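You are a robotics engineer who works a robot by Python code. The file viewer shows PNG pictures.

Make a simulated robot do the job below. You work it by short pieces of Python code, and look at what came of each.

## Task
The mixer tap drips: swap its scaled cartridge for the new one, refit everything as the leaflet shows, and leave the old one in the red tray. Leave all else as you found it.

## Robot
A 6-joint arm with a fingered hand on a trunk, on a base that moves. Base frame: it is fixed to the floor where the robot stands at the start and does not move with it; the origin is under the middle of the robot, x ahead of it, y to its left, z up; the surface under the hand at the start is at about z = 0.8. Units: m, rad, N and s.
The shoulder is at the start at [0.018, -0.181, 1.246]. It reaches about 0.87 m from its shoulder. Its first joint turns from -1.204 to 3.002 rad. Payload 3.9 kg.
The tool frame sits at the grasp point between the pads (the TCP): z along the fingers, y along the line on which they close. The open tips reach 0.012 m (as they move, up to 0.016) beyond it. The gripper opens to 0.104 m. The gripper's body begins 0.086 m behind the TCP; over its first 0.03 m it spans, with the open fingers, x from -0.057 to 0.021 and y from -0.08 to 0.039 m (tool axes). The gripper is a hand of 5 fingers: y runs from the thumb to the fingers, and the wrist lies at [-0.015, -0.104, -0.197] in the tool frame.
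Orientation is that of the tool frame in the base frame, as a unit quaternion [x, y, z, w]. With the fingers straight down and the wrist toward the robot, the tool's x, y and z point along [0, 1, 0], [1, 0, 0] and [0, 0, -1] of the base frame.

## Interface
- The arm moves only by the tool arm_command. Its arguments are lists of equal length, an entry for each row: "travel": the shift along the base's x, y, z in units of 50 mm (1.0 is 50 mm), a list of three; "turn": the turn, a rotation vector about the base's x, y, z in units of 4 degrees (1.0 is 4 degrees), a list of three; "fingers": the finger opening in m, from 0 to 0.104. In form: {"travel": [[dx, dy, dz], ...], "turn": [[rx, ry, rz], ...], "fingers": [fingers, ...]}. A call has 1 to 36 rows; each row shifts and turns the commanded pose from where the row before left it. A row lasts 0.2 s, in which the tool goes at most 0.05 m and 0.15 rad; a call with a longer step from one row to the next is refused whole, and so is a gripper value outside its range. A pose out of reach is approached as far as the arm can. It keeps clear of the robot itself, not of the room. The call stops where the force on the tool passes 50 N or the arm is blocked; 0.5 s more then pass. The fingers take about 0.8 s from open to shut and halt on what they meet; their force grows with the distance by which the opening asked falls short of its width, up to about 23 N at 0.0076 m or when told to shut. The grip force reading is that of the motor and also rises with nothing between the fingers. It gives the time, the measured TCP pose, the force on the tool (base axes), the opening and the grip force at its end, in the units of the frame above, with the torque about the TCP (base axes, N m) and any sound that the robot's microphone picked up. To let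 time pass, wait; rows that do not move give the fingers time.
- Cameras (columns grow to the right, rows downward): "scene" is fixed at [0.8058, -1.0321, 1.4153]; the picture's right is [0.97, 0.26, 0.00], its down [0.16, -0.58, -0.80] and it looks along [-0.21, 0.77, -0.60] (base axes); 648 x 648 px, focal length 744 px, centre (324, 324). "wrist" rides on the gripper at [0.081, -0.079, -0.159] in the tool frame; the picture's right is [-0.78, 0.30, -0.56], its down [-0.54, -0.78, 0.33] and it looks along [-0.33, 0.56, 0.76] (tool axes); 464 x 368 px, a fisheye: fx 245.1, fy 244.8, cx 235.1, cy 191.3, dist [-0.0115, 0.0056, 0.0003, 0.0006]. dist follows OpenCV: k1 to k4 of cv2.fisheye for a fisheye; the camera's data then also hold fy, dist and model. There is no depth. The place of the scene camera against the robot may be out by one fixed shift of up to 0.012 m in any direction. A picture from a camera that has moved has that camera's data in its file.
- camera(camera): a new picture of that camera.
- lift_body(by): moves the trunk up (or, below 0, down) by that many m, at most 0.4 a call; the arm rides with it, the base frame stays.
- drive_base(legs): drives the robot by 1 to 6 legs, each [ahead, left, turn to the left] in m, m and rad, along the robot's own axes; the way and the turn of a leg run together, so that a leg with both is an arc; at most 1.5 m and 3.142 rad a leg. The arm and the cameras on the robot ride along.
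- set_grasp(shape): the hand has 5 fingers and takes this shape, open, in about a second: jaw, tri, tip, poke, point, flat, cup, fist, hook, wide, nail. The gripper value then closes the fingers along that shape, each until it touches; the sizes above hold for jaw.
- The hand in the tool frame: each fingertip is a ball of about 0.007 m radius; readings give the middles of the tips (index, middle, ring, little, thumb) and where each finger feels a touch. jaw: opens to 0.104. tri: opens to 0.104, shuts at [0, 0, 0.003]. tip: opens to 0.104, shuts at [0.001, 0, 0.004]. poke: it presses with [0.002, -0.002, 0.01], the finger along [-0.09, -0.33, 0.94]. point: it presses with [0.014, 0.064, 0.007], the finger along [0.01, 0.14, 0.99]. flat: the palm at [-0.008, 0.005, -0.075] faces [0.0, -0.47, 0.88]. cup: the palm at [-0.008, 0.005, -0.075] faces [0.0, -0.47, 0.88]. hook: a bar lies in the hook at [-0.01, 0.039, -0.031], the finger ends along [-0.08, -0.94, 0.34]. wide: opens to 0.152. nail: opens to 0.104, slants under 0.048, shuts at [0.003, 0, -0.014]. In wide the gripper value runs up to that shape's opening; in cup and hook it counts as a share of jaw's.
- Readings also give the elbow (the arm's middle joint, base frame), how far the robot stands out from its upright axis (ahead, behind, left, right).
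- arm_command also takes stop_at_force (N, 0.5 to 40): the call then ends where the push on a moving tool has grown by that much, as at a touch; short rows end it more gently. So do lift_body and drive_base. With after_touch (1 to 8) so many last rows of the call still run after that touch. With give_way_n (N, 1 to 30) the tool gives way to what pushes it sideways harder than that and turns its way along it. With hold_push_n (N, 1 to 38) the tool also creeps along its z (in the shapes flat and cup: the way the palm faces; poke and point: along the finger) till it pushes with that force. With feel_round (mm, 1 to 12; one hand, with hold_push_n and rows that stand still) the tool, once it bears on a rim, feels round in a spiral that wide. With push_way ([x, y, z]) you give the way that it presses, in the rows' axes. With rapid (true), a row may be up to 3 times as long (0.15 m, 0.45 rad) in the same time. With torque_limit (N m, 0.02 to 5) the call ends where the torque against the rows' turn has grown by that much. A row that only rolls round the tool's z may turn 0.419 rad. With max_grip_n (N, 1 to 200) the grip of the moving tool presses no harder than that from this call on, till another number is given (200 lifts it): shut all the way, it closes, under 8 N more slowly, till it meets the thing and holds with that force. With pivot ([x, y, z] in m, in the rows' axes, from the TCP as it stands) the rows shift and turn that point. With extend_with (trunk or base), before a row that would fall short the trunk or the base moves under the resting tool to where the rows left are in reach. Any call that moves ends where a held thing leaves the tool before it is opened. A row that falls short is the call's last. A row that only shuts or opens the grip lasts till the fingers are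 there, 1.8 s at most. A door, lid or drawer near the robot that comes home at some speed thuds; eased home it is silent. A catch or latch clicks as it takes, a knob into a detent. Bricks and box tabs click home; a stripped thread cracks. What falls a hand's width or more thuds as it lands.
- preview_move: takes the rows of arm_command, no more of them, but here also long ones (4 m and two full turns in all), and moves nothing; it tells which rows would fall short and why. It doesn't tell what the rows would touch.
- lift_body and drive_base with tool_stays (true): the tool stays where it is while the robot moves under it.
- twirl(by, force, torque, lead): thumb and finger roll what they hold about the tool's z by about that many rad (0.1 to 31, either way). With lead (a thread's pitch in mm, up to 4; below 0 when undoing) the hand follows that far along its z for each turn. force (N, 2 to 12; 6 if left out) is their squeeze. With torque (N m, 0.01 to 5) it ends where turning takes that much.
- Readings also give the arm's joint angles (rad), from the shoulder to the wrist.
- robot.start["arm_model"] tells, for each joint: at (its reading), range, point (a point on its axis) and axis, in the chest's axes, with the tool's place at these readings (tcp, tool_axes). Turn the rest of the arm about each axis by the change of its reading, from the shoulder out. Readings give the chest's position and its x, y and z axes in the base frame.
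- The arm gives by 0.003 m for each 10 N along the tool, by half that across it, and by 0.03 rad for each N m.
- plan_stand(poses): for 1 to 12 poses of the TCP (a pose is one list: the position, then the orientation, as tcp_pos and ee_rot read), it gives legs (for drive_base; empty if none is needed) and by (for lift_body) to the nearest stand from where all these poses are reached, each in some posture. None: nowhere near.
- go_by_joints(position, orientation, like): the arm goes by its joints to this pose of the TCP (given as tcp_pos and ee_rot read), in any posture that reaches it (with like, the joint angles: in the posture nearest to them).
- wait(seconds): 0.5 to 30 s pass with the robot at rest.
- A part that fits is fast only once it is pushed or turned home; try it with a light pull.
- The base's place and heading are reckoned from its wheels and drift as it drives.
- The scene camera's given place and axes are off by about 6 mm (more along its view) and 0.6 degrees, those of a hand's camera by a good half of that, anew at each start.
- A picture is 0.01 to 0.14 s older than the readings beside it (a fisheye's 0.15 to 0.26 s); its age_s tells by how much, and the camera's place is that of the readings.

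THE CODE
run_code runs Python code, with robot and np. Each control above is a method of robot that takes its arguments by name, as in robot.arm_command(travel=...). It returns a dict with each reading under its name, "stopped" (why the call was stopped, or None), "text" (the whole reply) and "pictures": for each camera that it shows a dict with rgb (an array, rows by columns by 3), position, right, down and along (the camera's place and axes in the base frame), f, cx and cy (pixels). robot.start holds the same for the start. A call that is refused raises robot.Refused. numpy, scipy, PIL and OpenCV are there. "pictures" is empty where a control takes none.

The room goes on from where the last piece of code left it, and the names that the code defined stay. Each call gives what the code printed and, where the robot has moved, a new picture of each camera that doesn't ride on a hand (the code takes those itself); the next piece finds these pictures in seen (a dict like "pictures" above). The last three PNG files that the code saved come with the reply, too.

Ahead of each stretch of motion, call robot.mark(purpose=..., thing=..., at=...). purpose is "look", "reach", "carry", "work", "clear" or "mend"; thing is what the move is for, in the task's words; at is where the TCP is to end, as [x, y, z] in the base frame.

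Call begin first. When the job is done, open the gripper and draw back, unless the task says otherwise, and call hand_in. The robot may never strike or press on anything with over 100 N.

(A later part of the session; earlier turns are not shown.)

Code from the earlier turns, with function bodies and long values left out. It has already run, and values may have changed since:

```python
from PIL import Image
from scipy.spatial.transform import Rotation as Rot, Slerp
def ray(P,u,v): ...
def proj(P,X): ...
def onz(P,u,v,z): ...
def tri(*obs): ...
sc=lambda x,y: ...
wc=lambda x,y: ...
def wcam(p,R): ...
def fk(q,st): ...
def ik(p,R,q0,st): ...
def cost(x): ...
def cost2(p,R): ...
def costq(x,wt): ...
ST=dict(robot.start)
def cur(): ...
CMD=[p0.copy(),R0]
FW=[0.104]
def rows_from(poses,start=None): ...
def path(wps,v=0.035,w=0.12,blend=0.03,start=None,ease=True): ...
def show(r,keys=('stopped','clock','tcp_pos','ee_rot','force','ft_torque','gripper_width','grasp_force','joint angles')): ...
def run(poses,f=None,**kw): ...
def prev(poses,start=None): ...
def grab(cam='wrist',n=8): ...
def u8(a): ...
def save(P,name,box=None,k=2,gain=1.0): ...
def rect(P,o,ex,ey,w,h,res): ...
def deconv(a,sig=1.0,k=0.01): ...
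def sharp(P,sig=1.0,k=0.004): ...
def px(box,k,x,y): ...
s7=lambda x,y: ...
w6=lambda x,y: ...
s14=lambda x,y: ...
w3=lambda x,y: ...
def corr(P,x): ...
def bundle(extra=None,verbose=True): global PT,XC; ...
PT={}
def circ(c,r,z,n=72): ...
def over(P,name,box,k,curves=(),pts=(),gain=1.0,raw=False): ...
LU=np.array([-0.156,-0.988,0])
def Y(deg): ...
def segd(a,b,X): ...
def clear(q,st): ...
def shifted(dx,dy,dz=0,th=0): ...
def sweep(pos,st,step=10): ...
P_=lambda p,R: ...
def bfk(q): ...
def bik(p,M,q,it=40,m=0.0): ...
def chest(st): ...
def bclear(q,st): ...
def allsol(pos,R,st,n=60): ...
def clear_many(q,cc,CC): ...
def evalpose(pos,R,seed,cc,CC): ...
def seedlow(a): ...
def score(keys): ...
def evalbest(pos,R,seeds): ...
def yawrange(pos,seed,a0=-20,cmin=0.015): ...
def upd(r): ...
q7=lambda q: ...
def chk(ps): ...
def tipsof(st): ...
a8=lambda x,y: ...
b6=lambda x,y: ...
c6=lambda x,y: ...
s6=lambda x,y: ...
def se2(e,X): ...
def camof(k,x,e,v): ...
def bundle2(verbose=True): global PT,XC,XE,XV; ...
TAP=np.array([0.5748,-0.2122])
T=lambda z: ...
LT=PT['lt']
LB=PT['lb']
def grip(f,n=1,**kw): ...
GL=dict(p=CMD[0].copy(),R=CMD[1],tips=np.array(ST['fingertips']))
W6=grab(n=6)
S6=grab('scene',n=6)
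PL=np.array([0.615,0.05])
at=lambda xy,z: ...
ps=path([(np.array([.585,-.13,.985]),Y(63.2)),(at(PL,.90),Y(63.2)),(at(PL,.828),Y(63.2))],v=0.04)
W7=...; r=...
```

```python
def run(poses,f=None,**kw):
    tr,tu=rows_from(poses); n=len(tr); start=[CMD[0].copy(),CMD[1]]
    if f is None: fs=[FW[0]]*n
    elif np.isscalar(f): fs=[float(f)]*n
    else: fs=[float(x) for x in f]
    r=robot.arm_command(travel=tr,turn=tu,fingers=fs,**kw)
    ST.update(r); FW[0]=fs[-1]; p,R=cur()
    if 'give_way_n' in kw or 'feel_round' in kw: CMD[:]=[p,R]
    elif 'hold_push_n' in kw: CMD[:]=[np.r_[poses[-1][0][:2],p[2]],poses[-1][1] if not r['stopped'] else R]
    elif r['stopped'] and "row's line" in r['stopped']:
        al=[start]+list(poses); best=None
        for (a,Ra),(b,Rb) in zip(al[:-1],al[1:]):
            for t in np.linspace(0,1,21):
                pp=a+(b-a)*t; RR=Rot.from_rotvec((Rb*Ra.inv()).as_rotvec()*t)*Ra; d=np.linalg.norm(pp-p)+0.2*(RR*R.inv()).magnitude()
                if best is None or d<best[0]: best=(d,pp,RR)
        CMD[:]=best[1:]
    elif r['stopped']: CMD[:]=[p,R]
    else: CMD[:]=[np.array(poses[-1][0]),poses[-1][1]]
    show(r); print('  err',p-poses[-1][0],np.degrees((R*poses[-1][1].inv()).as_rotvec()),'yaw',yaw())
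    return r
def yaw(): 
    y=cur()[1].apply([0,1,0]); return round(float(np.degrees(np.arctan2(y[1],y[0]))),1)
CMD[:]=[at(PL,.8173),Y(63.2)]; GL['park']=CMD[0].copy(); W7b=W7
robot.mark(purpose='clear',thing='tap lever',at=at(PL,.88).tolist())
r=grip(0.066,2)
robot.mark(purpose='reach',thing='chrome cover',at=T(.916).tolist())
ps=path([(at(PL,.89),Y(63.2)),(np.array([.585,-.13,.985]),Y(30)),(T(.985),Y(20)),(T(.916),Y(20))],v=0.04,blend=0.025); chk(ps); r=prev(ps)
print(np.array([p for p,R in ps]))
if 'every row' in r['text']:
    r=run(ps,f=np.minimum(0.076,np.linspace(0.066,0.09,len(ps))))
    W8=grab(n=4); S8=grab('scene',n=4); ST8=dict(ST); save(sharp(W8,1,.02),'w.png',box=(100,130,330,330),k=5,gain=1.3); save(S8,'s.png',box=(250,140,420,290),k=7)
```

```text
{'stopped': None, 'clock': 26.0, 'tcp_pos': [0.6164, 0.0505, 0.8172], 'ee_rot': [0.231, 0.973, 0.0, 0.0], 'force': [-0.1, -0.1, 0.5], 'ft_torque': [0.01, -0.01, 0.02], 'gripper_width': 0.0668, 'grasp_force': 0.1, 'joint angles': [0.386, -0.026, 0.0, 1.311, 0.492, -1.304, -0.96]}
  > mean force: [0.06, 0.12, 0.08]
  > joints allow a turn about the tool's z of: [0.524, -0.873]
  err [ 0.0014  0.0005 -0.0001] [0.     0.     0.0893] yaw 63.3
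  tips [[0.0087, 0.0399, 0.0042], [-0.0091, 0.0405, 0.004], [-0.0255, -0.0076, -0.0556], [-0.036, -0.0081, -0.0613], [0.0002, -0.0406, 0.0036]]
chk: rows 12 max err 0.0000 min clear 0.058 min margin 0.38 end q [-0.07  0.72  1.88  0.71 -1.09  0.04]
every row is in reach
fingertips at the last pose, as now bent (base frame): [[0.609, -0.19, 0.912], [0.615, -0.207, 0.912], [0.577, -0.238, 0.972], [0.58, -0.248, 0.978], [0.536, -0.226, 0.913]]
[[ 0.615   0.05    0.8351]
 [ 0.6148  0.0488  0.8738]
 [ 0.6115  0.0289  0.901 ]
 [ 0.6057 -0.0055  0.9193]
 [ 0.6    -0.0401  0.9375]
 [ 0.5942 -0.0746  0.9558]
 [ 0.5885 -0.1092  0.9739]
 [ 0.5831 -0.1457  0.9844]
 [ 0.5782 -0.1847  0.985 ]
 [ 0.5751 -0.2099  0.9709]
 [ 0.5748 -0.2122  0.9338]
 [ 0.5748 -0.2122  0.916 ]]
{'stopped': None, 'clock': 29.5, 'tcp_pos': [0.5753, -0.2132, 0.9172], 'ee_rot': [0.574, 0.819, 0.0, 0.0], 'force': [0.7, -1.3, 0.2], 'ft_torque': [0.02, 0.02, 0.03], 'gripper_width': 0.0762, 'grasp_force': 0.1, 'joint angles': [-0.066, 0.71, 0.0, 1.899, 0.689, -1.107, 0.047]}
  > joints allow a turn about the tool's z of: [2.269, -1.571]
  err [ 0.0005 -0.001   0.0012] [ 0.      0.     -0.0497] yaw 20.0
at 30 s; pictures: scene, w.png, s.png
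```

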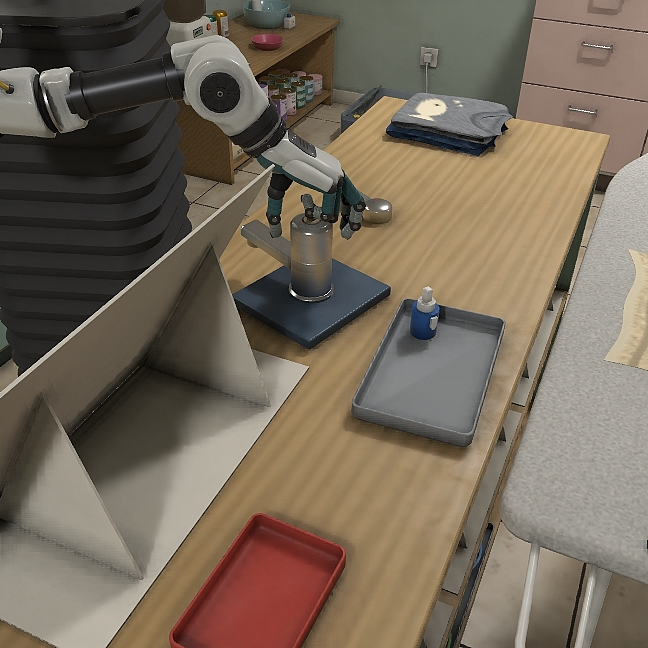

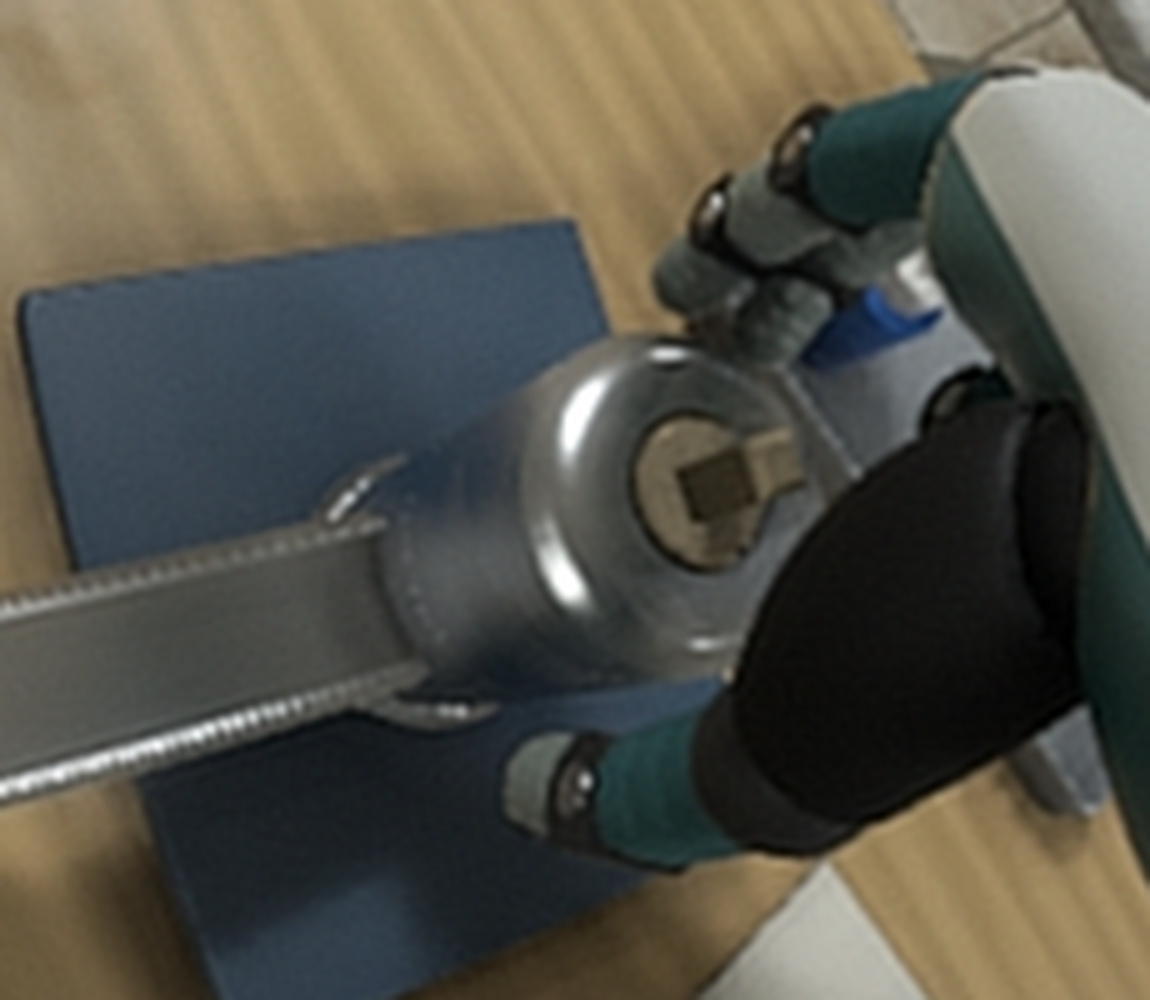

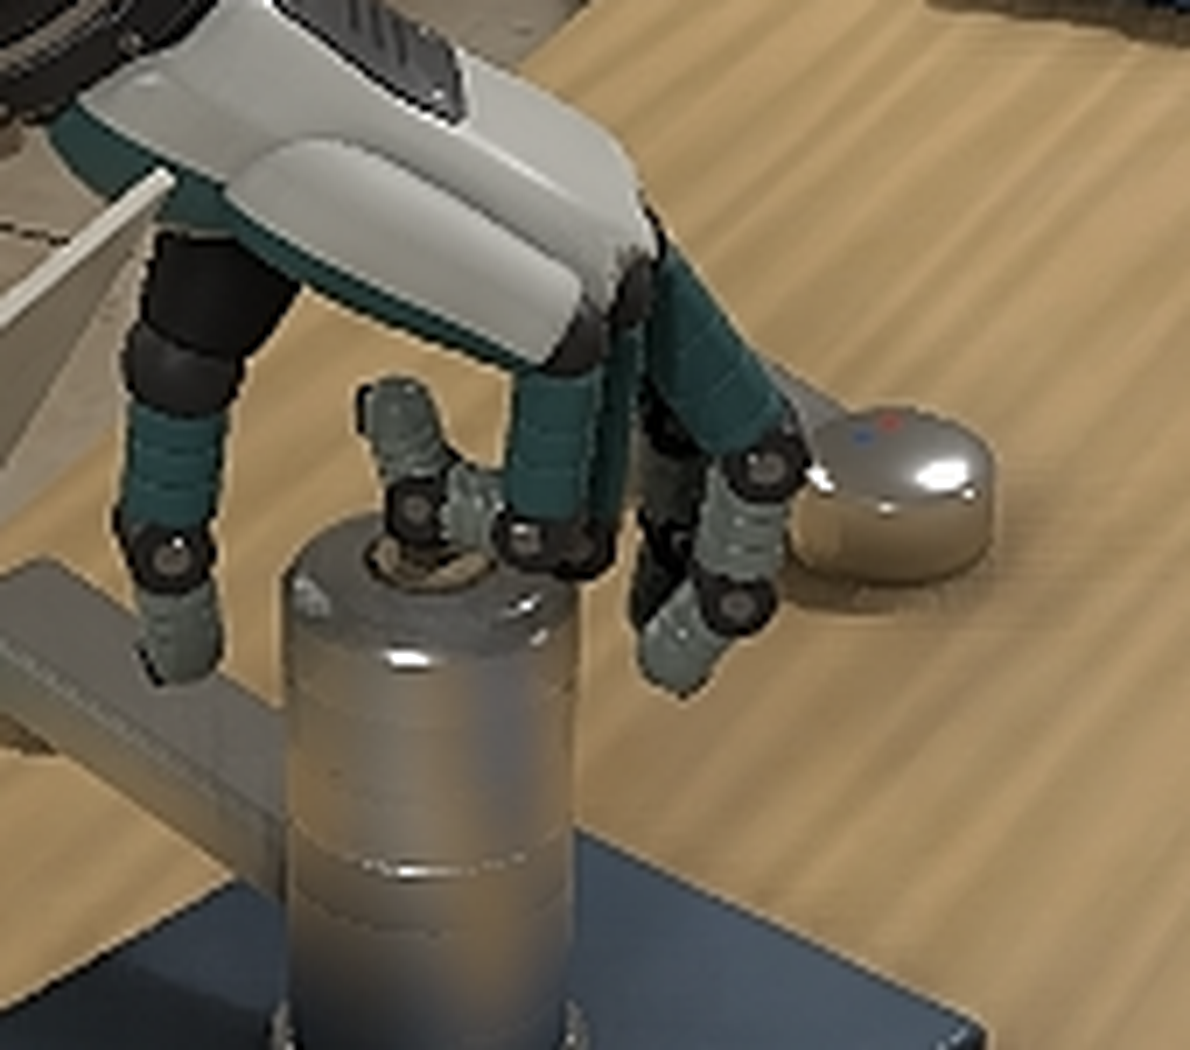

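```python
r=grip(0.0,3,max_grip_n=20)
GC=dict(p=CMD[0].copy(),R=CMD[1],tips=np.array(ST['fingertips']),meas=cur()[0]); W9=grab(n=4); ST9=dict(ST)
robot.mark(purpose='work',thing='chrome cover',at=T(.996).tolist())
r=run([(T(z),Y(20)) for z in np.linspace(.916,.936,5)[1:]],stop_at_force=22)
if not r['stopped']:
    r=run(path([(T(.997),Y(20))],v=0.02)); print(r['fingertips'])
W10=grab(n=6); S10=grab('scene',n=6); ST10=dict(ST); save(sharp(W10,1,.02),'w.png',box=(100,130,330,330),k=5,gain=1.3); save(S10,'s.png',box=(240,130,380,310),k=7)
```

```text
{'stopped': None, 'clock': 31.8, 'tcp_pos': [0.5758, -0.2134, 0.9172], 'ee_rot': [0.574, 0.819, -0.001, 0.0], 'force': [1.5, 0.4, -0.4], 'ft_torque': [-0.02, -0.01, 0.02], 'gripper_width': 0.0455, 'grasp_force': 19.7, 'joint angles': [-0.065, 0.71, 0.0, 1.897, 0.689, -1.108, 0.047]}
  > mean force: [0.54, 0.16, -0.02]
  > touch: [[0.0073, 0.0265, 0.0037], [-0.0072, 0.0257, 0.0031], -, -, [-0.0002, -0.0268, 0.003]]
  > joints allow a turn about the tool's z of: [2.269, -1.571]
  err [ 0.001  -0.0012  0.0012] [-0.0939  0.0657 -0.0497] yaw 20.0
  tips [[0.0084, 0.0303, 0.0046], [-0.0082, 0.03, 0.0038], [-0.0241, -0.0072, -0.0629], [-0.0356, -0.0068, -0.0679], [0.0007, -0.0321, 0.0034]]
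{'stopped': None, 'clock': 33.0, 'tcp_pos': [0.5746, -0.2127, 0.9363], 'ee_rot': [0.574, 0.819, 0.0, 0.0], 'force': [0.4, -0.3, 0.1], 'ft_torque': [-0.01, 0.05, -0.01], 'gripper_width': 0.0443, 'grasp_force': 20.3, 'joint angles': [-0.066, 0.757, 0.0, 1.943, 0.712, -1.131, 0.093]}
  > touch: [[0.0079, 0.0262, 0.003], [-0.0066, 0.0259, 0.0041], -, -, [-0.0002, -0.0278, 0.0031]]
  > joints allow a turn about the tool's z of: [2.094, -1.571]
  > heard: pop
  err [-0.0002 -0.0005  0.0003] [ 0.      0.     -0.0497] yaw 20.0
{'stopped': None, 'clock': 34.5, 'tcp_pos': [0.5746, -0.2119, 0.9983], 'ee_rot': [0.574, 0.819, 0.0, 0.0], 'force': [0.5, -0.1, 0.1], 'ft_torque': [-0.01, 0.0, -0.03], 'gripper_width': 0.0442, 'grasp_force': 19.6, 'joint angles': [-0.058, 0.932, 0.0, 2.059, 0.815, -1.173, 0.237]}
  > touch: [[0.008, 0.0269, 0.0038], [-0.007, 0.0266, 0.004], -, -, [-0.0003, -0.0277, 0.0038]]
  > joints allow a turn about the tool's z of: [1.745, -1.396]
  err [-0.0002  0.0003  0.0013] [ 0.      0.     -0.0497] yaw 20.0
[[0.0084, 0.0303, 0.0046], [-0.0082, 0.03, 0.0038], [-0.0249, -0.0042, -0.0659], [-0.0372, -0.0045, -0.0715], [-0.0004, -0.0318, 0.0029]]
at 35 s; pictures: scene, w.png, s.png
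```

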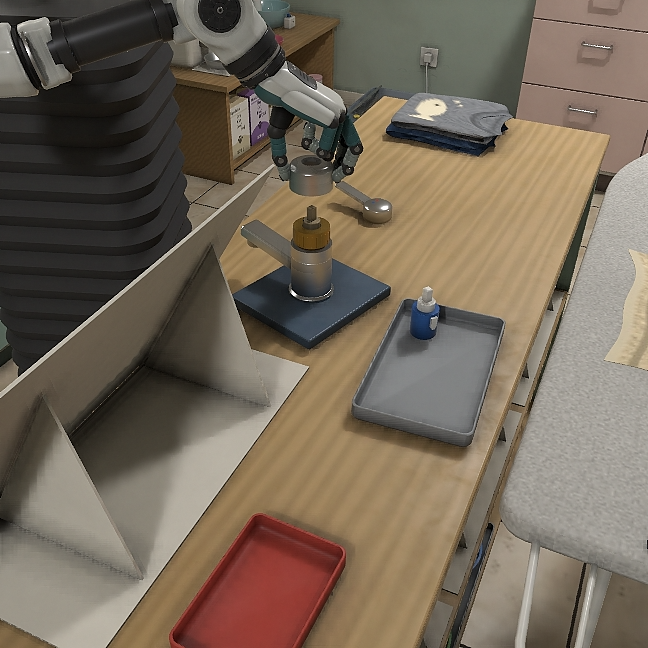

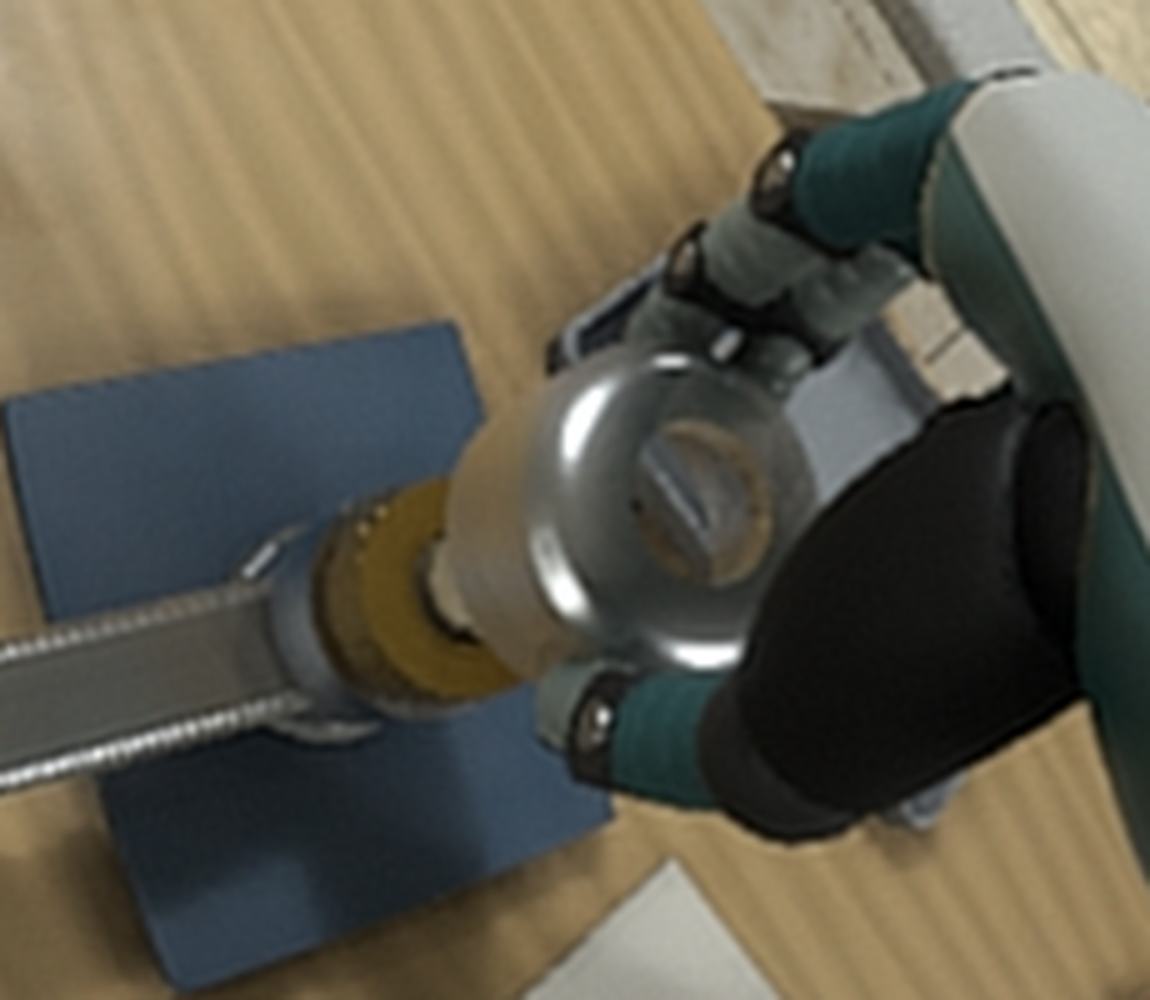

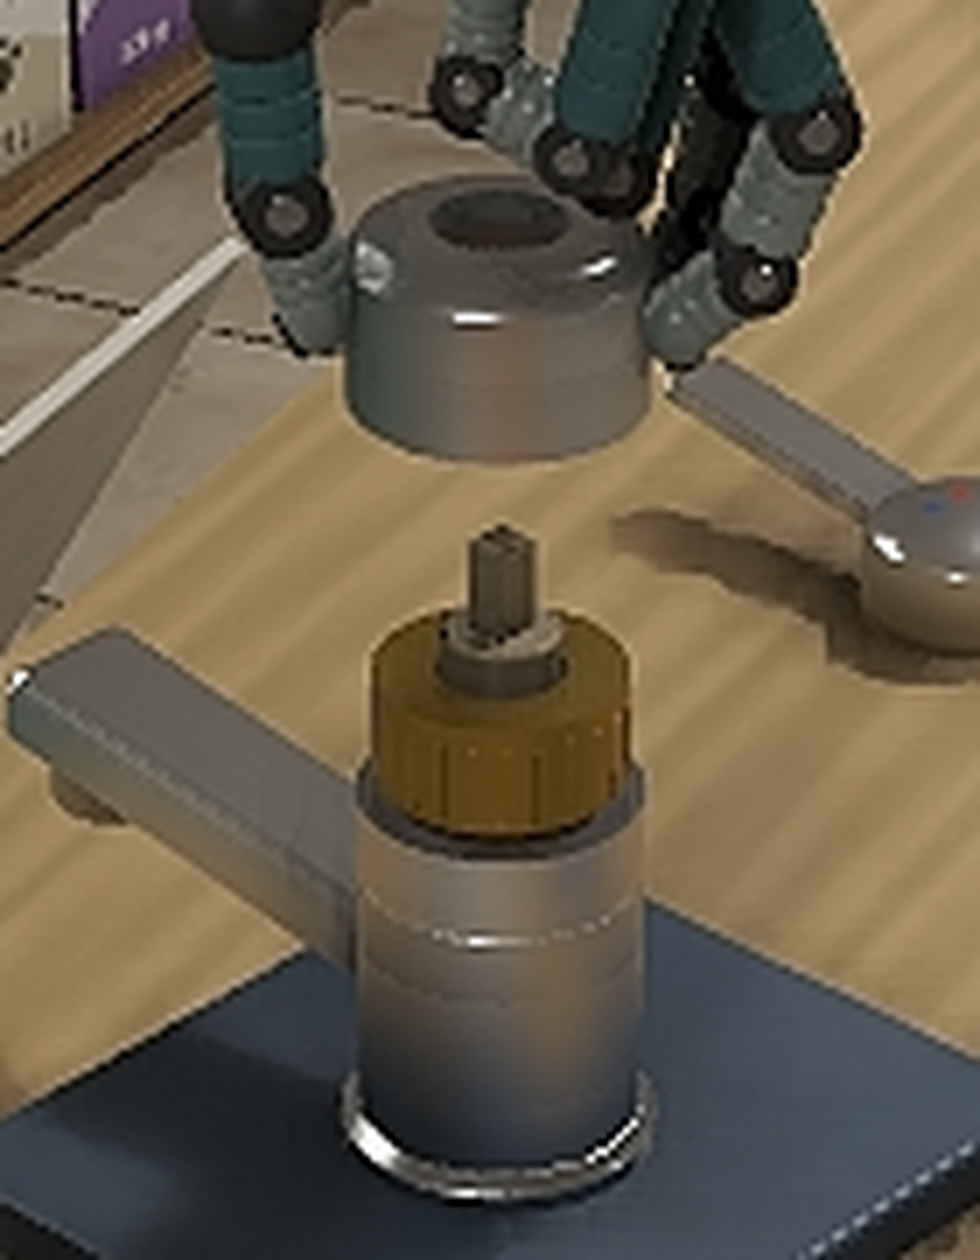

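```python
cs=[circ(TAP,0.0275,0.897),circ(TAP,0.024,0.899),circ(TAP,0.024,0.922),circ(TAP,0.0115,0.929),circ(TAP,0.0064,0.947),circ(TAP,0.0275,0.978)]
over(S10,'s1.png',(270,150,350,280),10,cs)
PC=np.array([0.69,-0.025])
robot.mark(purpose='carry',thing='chrome cover',at=at(PC,.822).tolist())
ps=path([(np.array([.61,-.155,.99]),Y(20)),(at(PC,.90),Y(20)),(at(PC,.834),Y(20))],v=0.04); chk(ps); r=prev(ps)
if 'every row' in r['text']:
    r=run(ps)
    r=run([(at(PC,z),Y(20)) for z in np.arange(.831,.8145,-.002)],stop_at_force=3); print(r['fingertips'])
    W11=grab(n=4); S11=grab('scene',n=4); save(S11,'s.png',box=(340,140,480,290),k=7)
```

```text
chk: rows 9 max err 0.0000 min clear 0.092 min margin 0.42 end q [ 0.44  0.02  1.2   0.14 -1.01 -0.21]
every row is in reach
fingertips at the last pose, as now bent (base frame): [[0.715, -0.006, 0.83], [0.721, -0.023, 0.83], [0.695, -0.049, 0.9], [0.698, -0.061, 0.905], [0.66, -0.036, 0.831]]
{'stopped': None, 'clock': 37.5, 'tcp_pos': [0.6897, -0.0247, 0.8336], 'ee_rot': [0.574, 0.819, -0.001, 0.0], 'force': [0.6, -0.4, 0.5], 'ft_torque': [-0.01, -0.04, 0.01], 'gripper_width': 0.0442, 'grasp_force': 20.5, 'joint angles': [0.435, 0.014, 0.0, 1.215, 0.134, -1.014, -0.208]}
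  > touch: [[0.008, 0.0261, 0.0034], [-0.0068, 0.0255, 0.0042], -, -, [-0.0001, -0.0264, 0.0026]]
  > joints allow a turn about the tool's z of: [1.571, -1.047]
  err [-0.0003  0.0003 -0.0004] [-0.0939  0.0657 -0.0497] yaw 20.0
{'stopped': "stopped in row 8: the force on the tool changed by as much as was asked; the commanded pose now lies on the row's line, as far along as the tool got", 'clock': 39.7, 'tcp_pos': [0.689, -0.0248, 0.8213], 'ee_rot': [0.574, 0.819, -0.001, 0.0], 'force': [0.9, 0.1, 0.2], 'ft_torque': [0.0, 0.01, -0.01], 'gripper_width': 0.0442, 'grasp_force': 20.5, 'joint angles': [0.44, 0.014, 0.0, 1.169, 0.138, -0.974, -0.215]}
  > touch: [[0.0081, 0.0255, 0.0038], [-0.0071, 0.0258, 0.0043], -, -, [-0.0003, -0.028, 0.0034]]
  > joints allow a turn about the tool's z of: [1.571, -0.873]
  > stopped in row 8: the force on the tool changed by as much as was asked; the commanded pose now lies on the row's line, as far along as the tool got
  err [-0.001   0.0002  0.0063] [-0.0939  0.0657 -0.0497] yaw 20.0
[[0.0084, 0.0303, 0.0046], [-0.0082, 0.03, 0.0038], [-0.0249, -0.0042, -0.0659], [-0.0372, -0.0045, -0.0715], [-0.0004, -0.0318, 0.0029]]
at 40 s; pictures: scene, s1.png, s.png
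```

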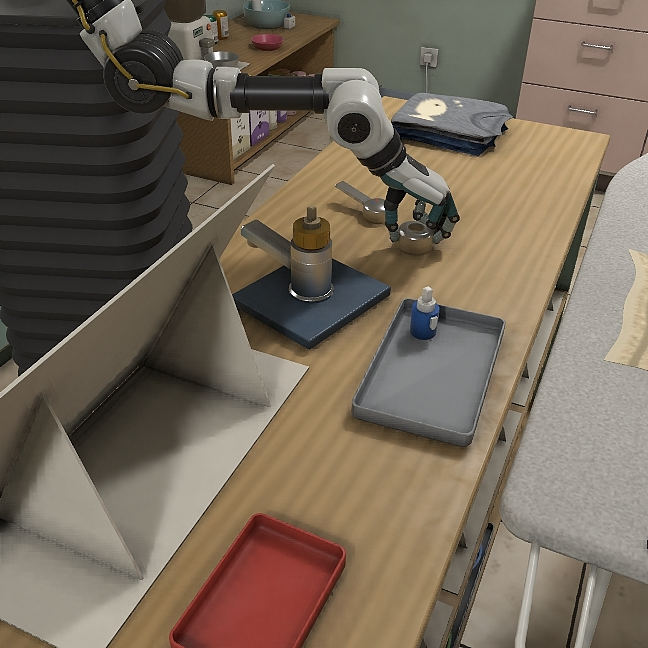

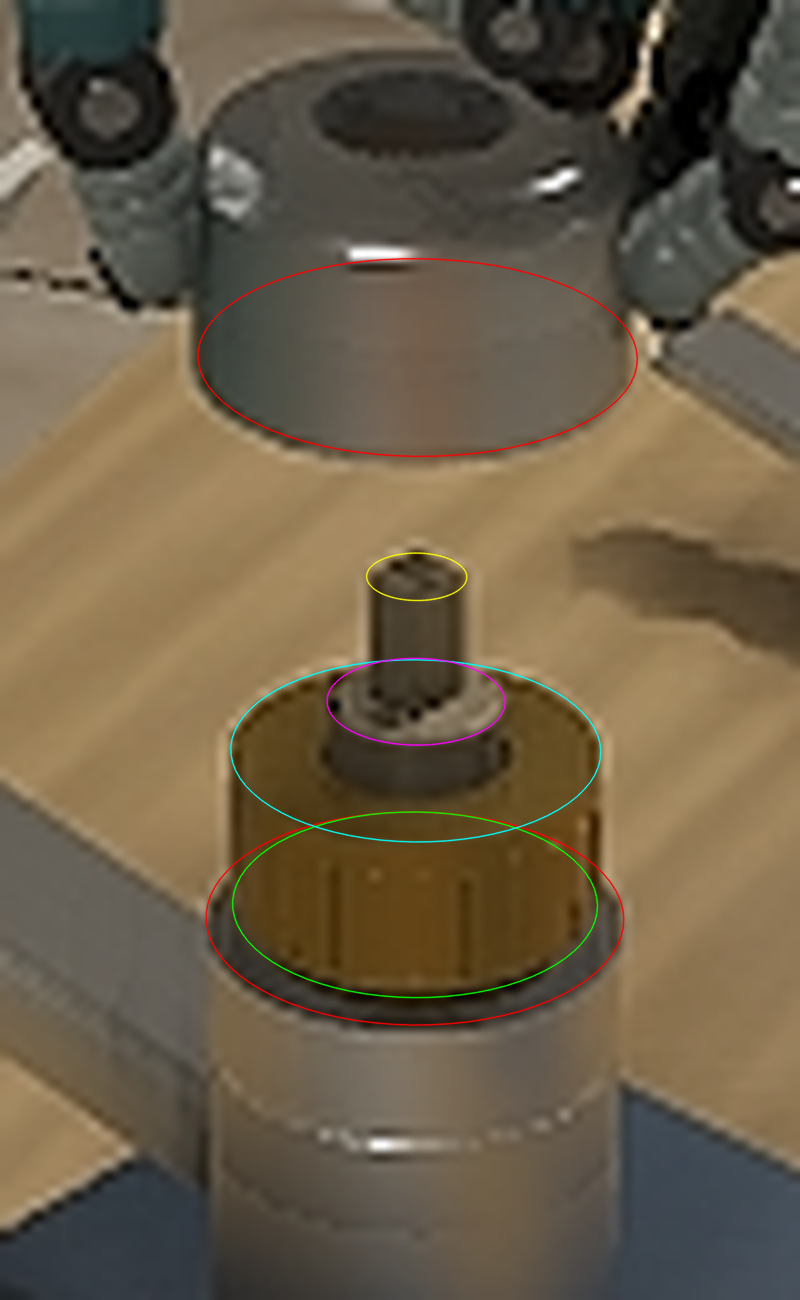

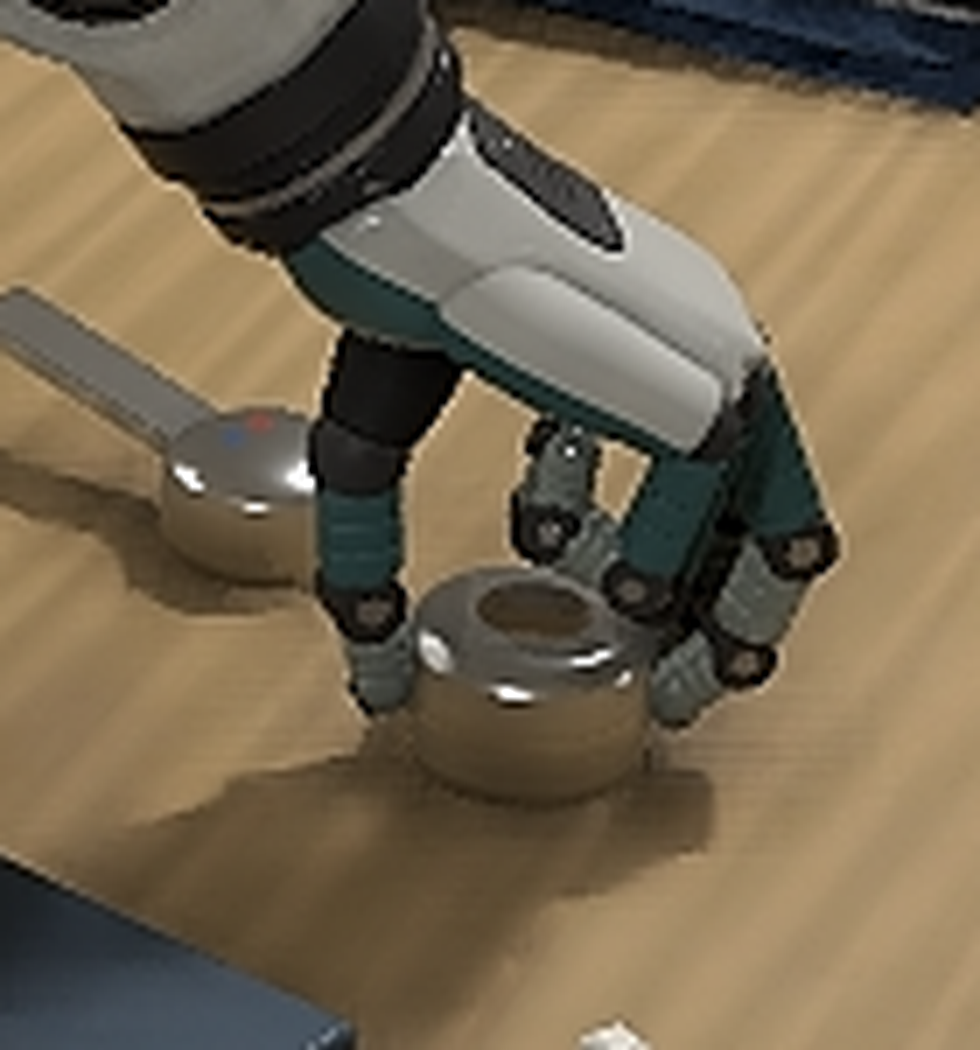

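```python
GC['park']=CMD[0].copy(); print(GC['park'])
robot.mark(purpose='clear',thing='chrome cover',at=at(PC,.89).tolist())
r=grip(0.072,2)
ZN=.9145
robot.mark(purpose='reach',thing='brass nut',at=T(ZN).tolist())
ps=path([(at(PC,.89),Y(20)),(np.array([.60,-.165,.975]),Y(-55)),(T(.972),Y(-72)),(T(ZN),Y(-85))],v=0.04,w=0.135,blend=0.02)
o=chk(ps+[(T(ZN),Y(a)) for a in range(-80,51,10)]); print(o[-14:].round(3)); r=prev(ps+[(T(ZN),Y(a)) for a in range(-70,51,20)])
print(np.array([p for p,R in ps]))
```

```text
[ 0.69   -0.025   0.8213]
{'stopped': None, 'clock': 41.2, 'tcp_pos': [0.689, -0.0249, 0.8213], 'ee_rot': [0.574, 0.819, -0.001, 0.0], 'force': [0.7, -0.3, 0.4], 'ft_torque': [0.0, 0.01, 0.01], 'gripper_width': 0.0742, 'grasp_force': 0.3, 'joint angles': [0.44, 0.014, 0.0, 1.169, 0.138, -0.974, -0.215]}
  > mean force: [0.1, -0.13, 0.12]
  > joints allow a turn about the tool's z of: [1.571, -0.873]
  err [-0.001   0.0001  0.    ] [-0.0939  0.0657 -0.0497] yaw 20.0
  tips [[0.0091, 0.0432, 0.0039], [-0.0092, 0.0433, 0.004], [-0.025, -0.008, -0.0553], [-0.0361, -0.008, -0.0615], [-0.0003, -0.0453, 0.003]]
chk: rows 31 max err 0.0000 min clear 0.028 min margin 0.16 end q [ 0.05  0.8   1.73  1.18 -1.19 -0.62]
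[[ 0.282  0.136  1.545 -0.525 -1.773  1.416  0.     0.062  0.234]
 [ 0.228  0.154  1.62  -0.484 -1.693  1.276  0.     0.066  0.314]
 [ 0.176  0.183  1.69  -0.419 -1.617  1.142  0.     0.069  0.39 ]
 [ 0.126  0.222  1.753 -0.331 -1.544  1.012  0.     0.072  0.463]
 [ 0.08   0.273  1.808 -0.223 -1.473  0.887  0.     0.074  0.534]
 [ 0.037  0.337  1.852 -0.098 -1.404  0.767  0.     0.074  0.603]
 [-0.002  0.41   1.885  0.042 -1.333  0.647  0.     0.076  0.629]
 [-0.035  0.49   1.905  0.194 -1.261  0.522  0.     0.076  0.609]
 [-0.06   0.572  1.911  0.356 -1.19   0.383  0.     0.074  0.603]
 [-0.072  0.649  1.903  0.526 -1.128  0.224  0.     0.068  0.61 ]
 [-0.07   0.716  1.881  0.704 -1.087  0.037  0.     0.058  0.632]
 [-0.048  0.766  1.845  0.882 -1.08  -0.174  0.     0.048  0.668]
 [-0.007  0.794  1.794  1.045 -1.114 -0.399  0.     0.038  0.719]
 [ 0.052  0.8    1.728  1.177 -1.191 -0.623  0.     0.028  0.785]]
every row is in reach
fingertips at the last pose, as now bent (base frame): [[0.596, -0.173, 0.91], [0.61, -0.185, 0.91], [0.589, -0.234, 0.97], [0.597, -0.241, 0.976], [0.546, -0.247, 0.911]]
[[ 0.69   -0.025   0.8386]
 [ 0.6898 -0.0254  0.8763]
 [ 0.6841 -0.0342  0.8956]
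 [ 0.6751 -0.0481  0.904 ]
 [ 0.6662 -0.062   0.9125]
 [ 0.6573 -0.0759  0.9209]
 [ 0.6484 -0.0898  0.9293]
 [ 0.6394 -0.1037  0.9378]
 [ 0.6305 -0.1175  0.9462]
 [ 0.6216 -0.1314  0.9546]
 [ 0.6127 -0.1453  0.963 ]
 [ 0.6037 -0.1593  0.9714]
 [ 0.5936 -0.177   0.9742]
 [ 0.5825 -0.1977  0.9729]
 [ 0.5752 -0.2115  0.9611]
 [ 0.5748 -0.2122  0.9293]
 [ 0.5748 -0.2122  0.9145]]
at 41 s; pictures: scene
```

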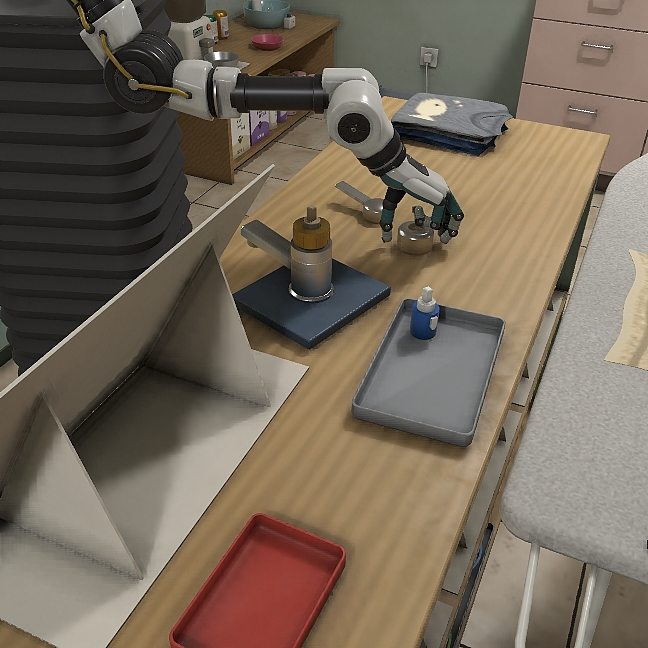

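```python
r=run(ps,f=np.linspace(0.072,0.068,len(ps)))
r=grip(0.0,2,max_grip_n=23)
W12=grab(n=4); S12=grab('scene',n=4); ST12=dict(ST)
robot.mark(purpose='work',thing='brass nut',at=T(ZN).tolist())
r=run([(T(ZN),Y(a)) for a in np.linspace(-85,-55,7)[1:]],torque_limit=1.2); print(r['fingertips'])
W13=grab(n=4); S13=grab('scene',n=4)
def two(A,B,name,box,k,g=1.0,sh=False):
    ims=[np.array(Image.fromarray(u8((sharp(P,1,.02) if sh else P)['rgb'][box[1]:box[3],box[0]:box[2]]*g)).resize(((box[2]-box[0])*k,(box[3]-box[1])*k),Image.LANCZOS)) for P in (A,B)]
    Image.fromarray(np.hstack(ims)).save(name)
two(W12,W13,'w.png',(170,170,290,300),6,1.4,True); two(S12,S13,'s.png',(270,180,350,280),9)
```

```text
{'stopped': None, 'clock': 45.1, 'tcp_pos': [0.5732, -0.2118, 0.912], 'ee_rot': [0.999, 0.044, 0.0, -0.003], 'force': [0.6, 0.8, -0.2], 'ft_torque': [0.01, 0.01, -0.02], 'gripper_width': 0.0699, 'grasp_force': 0.1, 'joint angles': [0.307, 0.122, 0.0, 1.513, -0.543, -1.817, 1.487]}
  > joints allow a turn about the tool's z of: [0.349, -3.491]
  err [-0.0016  0.0004 -0.0025] [0.3435 0.015  0.0438] yaw -85.0
{'stopped': None, 'clock': 47.3, 'tcp_pos': [0.5731, -0.212, 0.9121], 'ee_rot': [0.999, 0.044, -0.001, -0.003], 'force': [0.5, -1.1, 0.0], 'ft_torque': [0.02, -0.02, -0.05], 'gripper_width': 0.0364, 'grasp_force': 23.6, 'joint angles': [0.307, 0.122, 0.0, 1.513, -0.545, -1.817, 1.485]}
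  > mean force: [-0.19, -0.76, -0.06]
  > touch: [[0.0075, 0.023, 0.0039], [-0.0058, 0.023, 0.0041], -, -, [-0.0004, -0.0229, 0.0028]]
  > joints allow a turn about the tool's z of: [0.349, -3.491]
  err [-0.0017  0.0002 -0.0024] [0.3385 0.1295 0.0438] yaw -85.0
  tips [[0.0091, 0.0272, 0.0044], [-0.0094, 0.0258, 0.0045], [-0.025, -0.0073, -0.0625], [-0.0364, -0.0065, -0.0678], [0.0002, -0.0276, 0.0031]]
{'stopped': None, 'clock': 48.9, 'tcp_pos': [0.5752, -0.2128, 0.9138], 'ee_rot': [0.954, 0.3, -0.002, -0.002], 'force': [-1.1, -0.8, -1.9], 'ft_torque': [-0.02, -0.01, -0.02], 'gripper_width': 0.0354, 'grasp_force': 22.8, 'joint angles': [0.155, 0.19, 0.0, 1.723, -0.391, -1.592, 1.072]}
  > touch: [[0.0071, 0.0232, 0.004], [-0.0056, 0.0227, 0.004], -, -, [0.0001, -0.0236, 0.0023]]
  > joints allow a turn about the tool's z of: [0.873, -2.967]
  err [ 0.0004 -0.0006 -0.0007] [ 0.1497  0.2875 -0.0869] yaw -55.1
[[0.0091, 0.0261, 0.0041], [-0.0094, 0.0258, 0.0045], [-0.0257, -0.0052, -0.0646], [-0.0372, -0.0057, -0.0701], [0.001, -0.0274, 0.0031]]
at 49 s; pictures: scene, w.png, s.png
```

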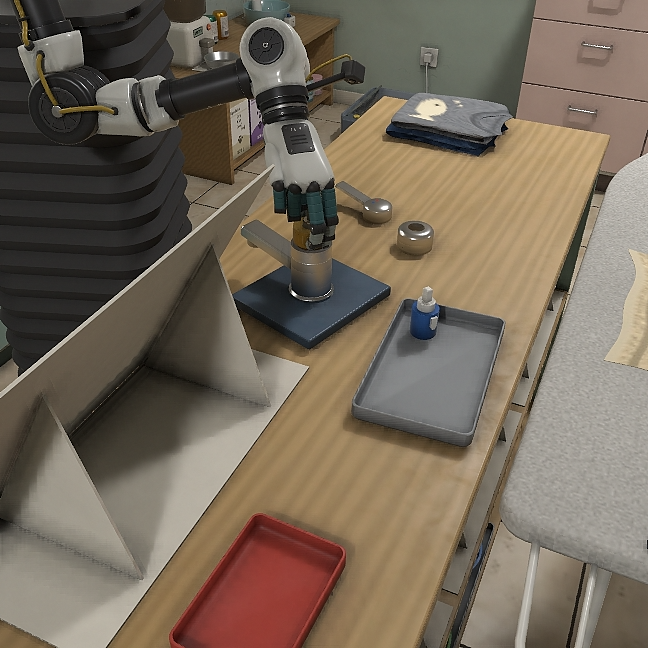

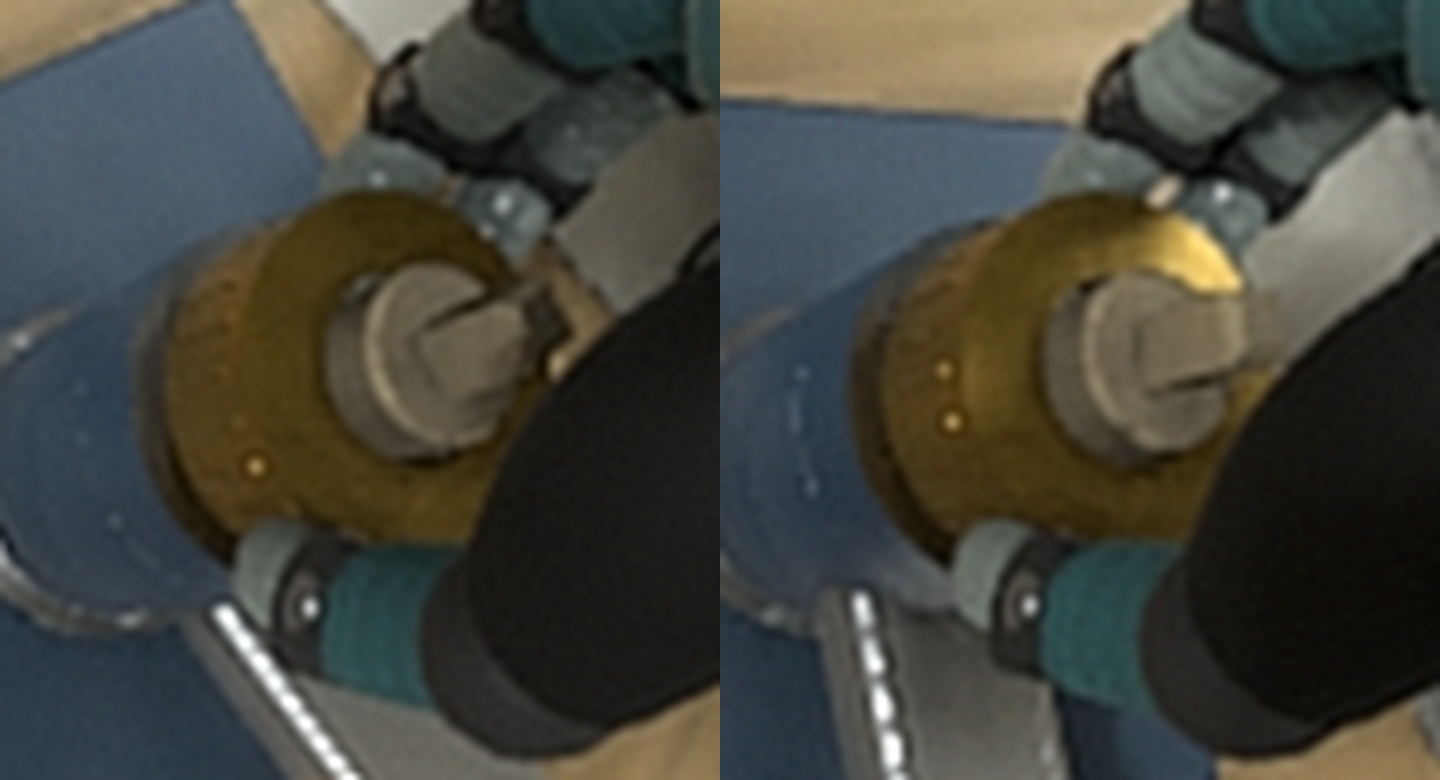

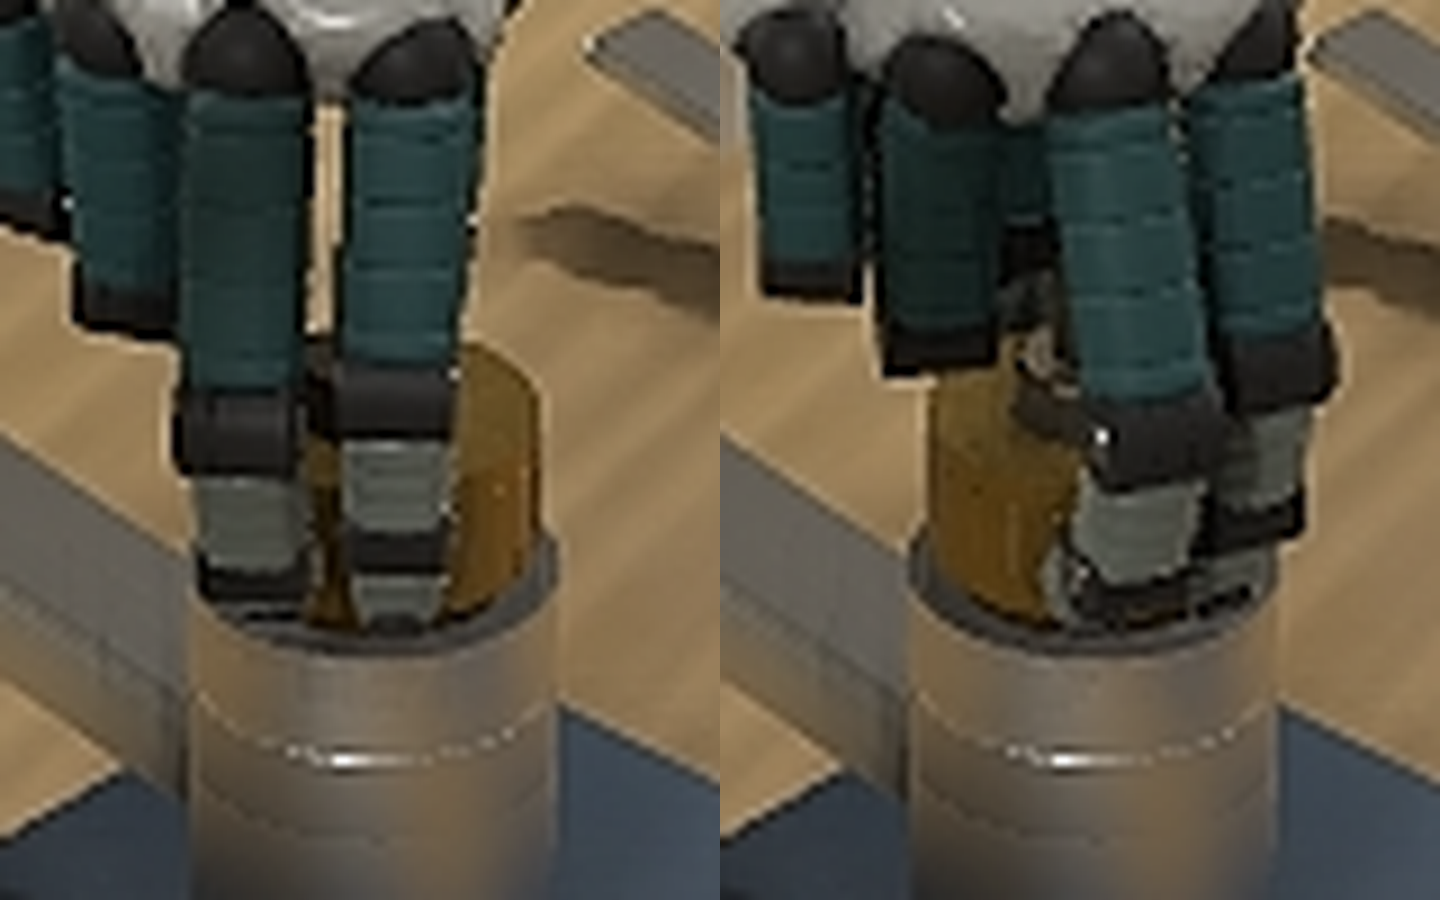

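```python
def turnrows(a0,a1,step=14,z=None,dz=0.0):
    n=int(np.ceil(abs(a1-a0)/step))+1; wt=np.ones(n)
    if n>=3: wt[0]=wt[-1]=0.5
    s=np.cumsum(wt)/wt.sum(); p=CMD[0].copy()
    if z is not None: dz=z-p[2]
    return [(p+[0,0,dz*t],Y(a0+(a1-a0)*t)) for t in s]
r=run(turnrows(-55,45),hold_push_n=2.5,push_way=[0,0,1],max_grip_n=15); print(r['fingertips'])
NUTLOG=[130]
W14=grab(n=4); S14=grab('scene',n=4)
two(W13,W14,'w.png',(170,170,290,300),6,1.4,True); two(S11,S14,'s.png',(270,180,350,280),9)
```

```text
{'stopped': None, 'clock': 51.2, 'tcp_pos': [0.5758, -0.2143, 0.9123], 'ee_rot': [0.383, 0.924, 0.001, 0.001], 'force': [1.9, 0.5, -1.9], 'ft_torque': [-0.02, -0.01, -0.06], 'gripper_width': 0.038, 'grasp_force': 14.8, 'joint angles': [0.017, 0.792, 0.0, 1.78, 1.098, -1.152, -0.499]}
  > touch: [[0.007, 0.0218, 0.0046], [-0.0069, 0.0222, 0.0044], -, -, [-0.0003, -0.0242, 0.003]]
  > joints allow a turn about the tool's z of: [2.618, -1.222]
  err [ 0.001  -0.0021 -0.0022] [ 0.062  -0.1497 -0.0282] yaw 45.0
[[0.0091, 0.0261, 0.0041], [-0.0099, 0.0262, 0.0041], [-0.0255, -0.0031, -0.0652], [-0.0372, -0.0057, -0.0701], [-0.0003, -0.0295, 0.003]]
at 51 s; pictures: scene, w.png, s.png
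```

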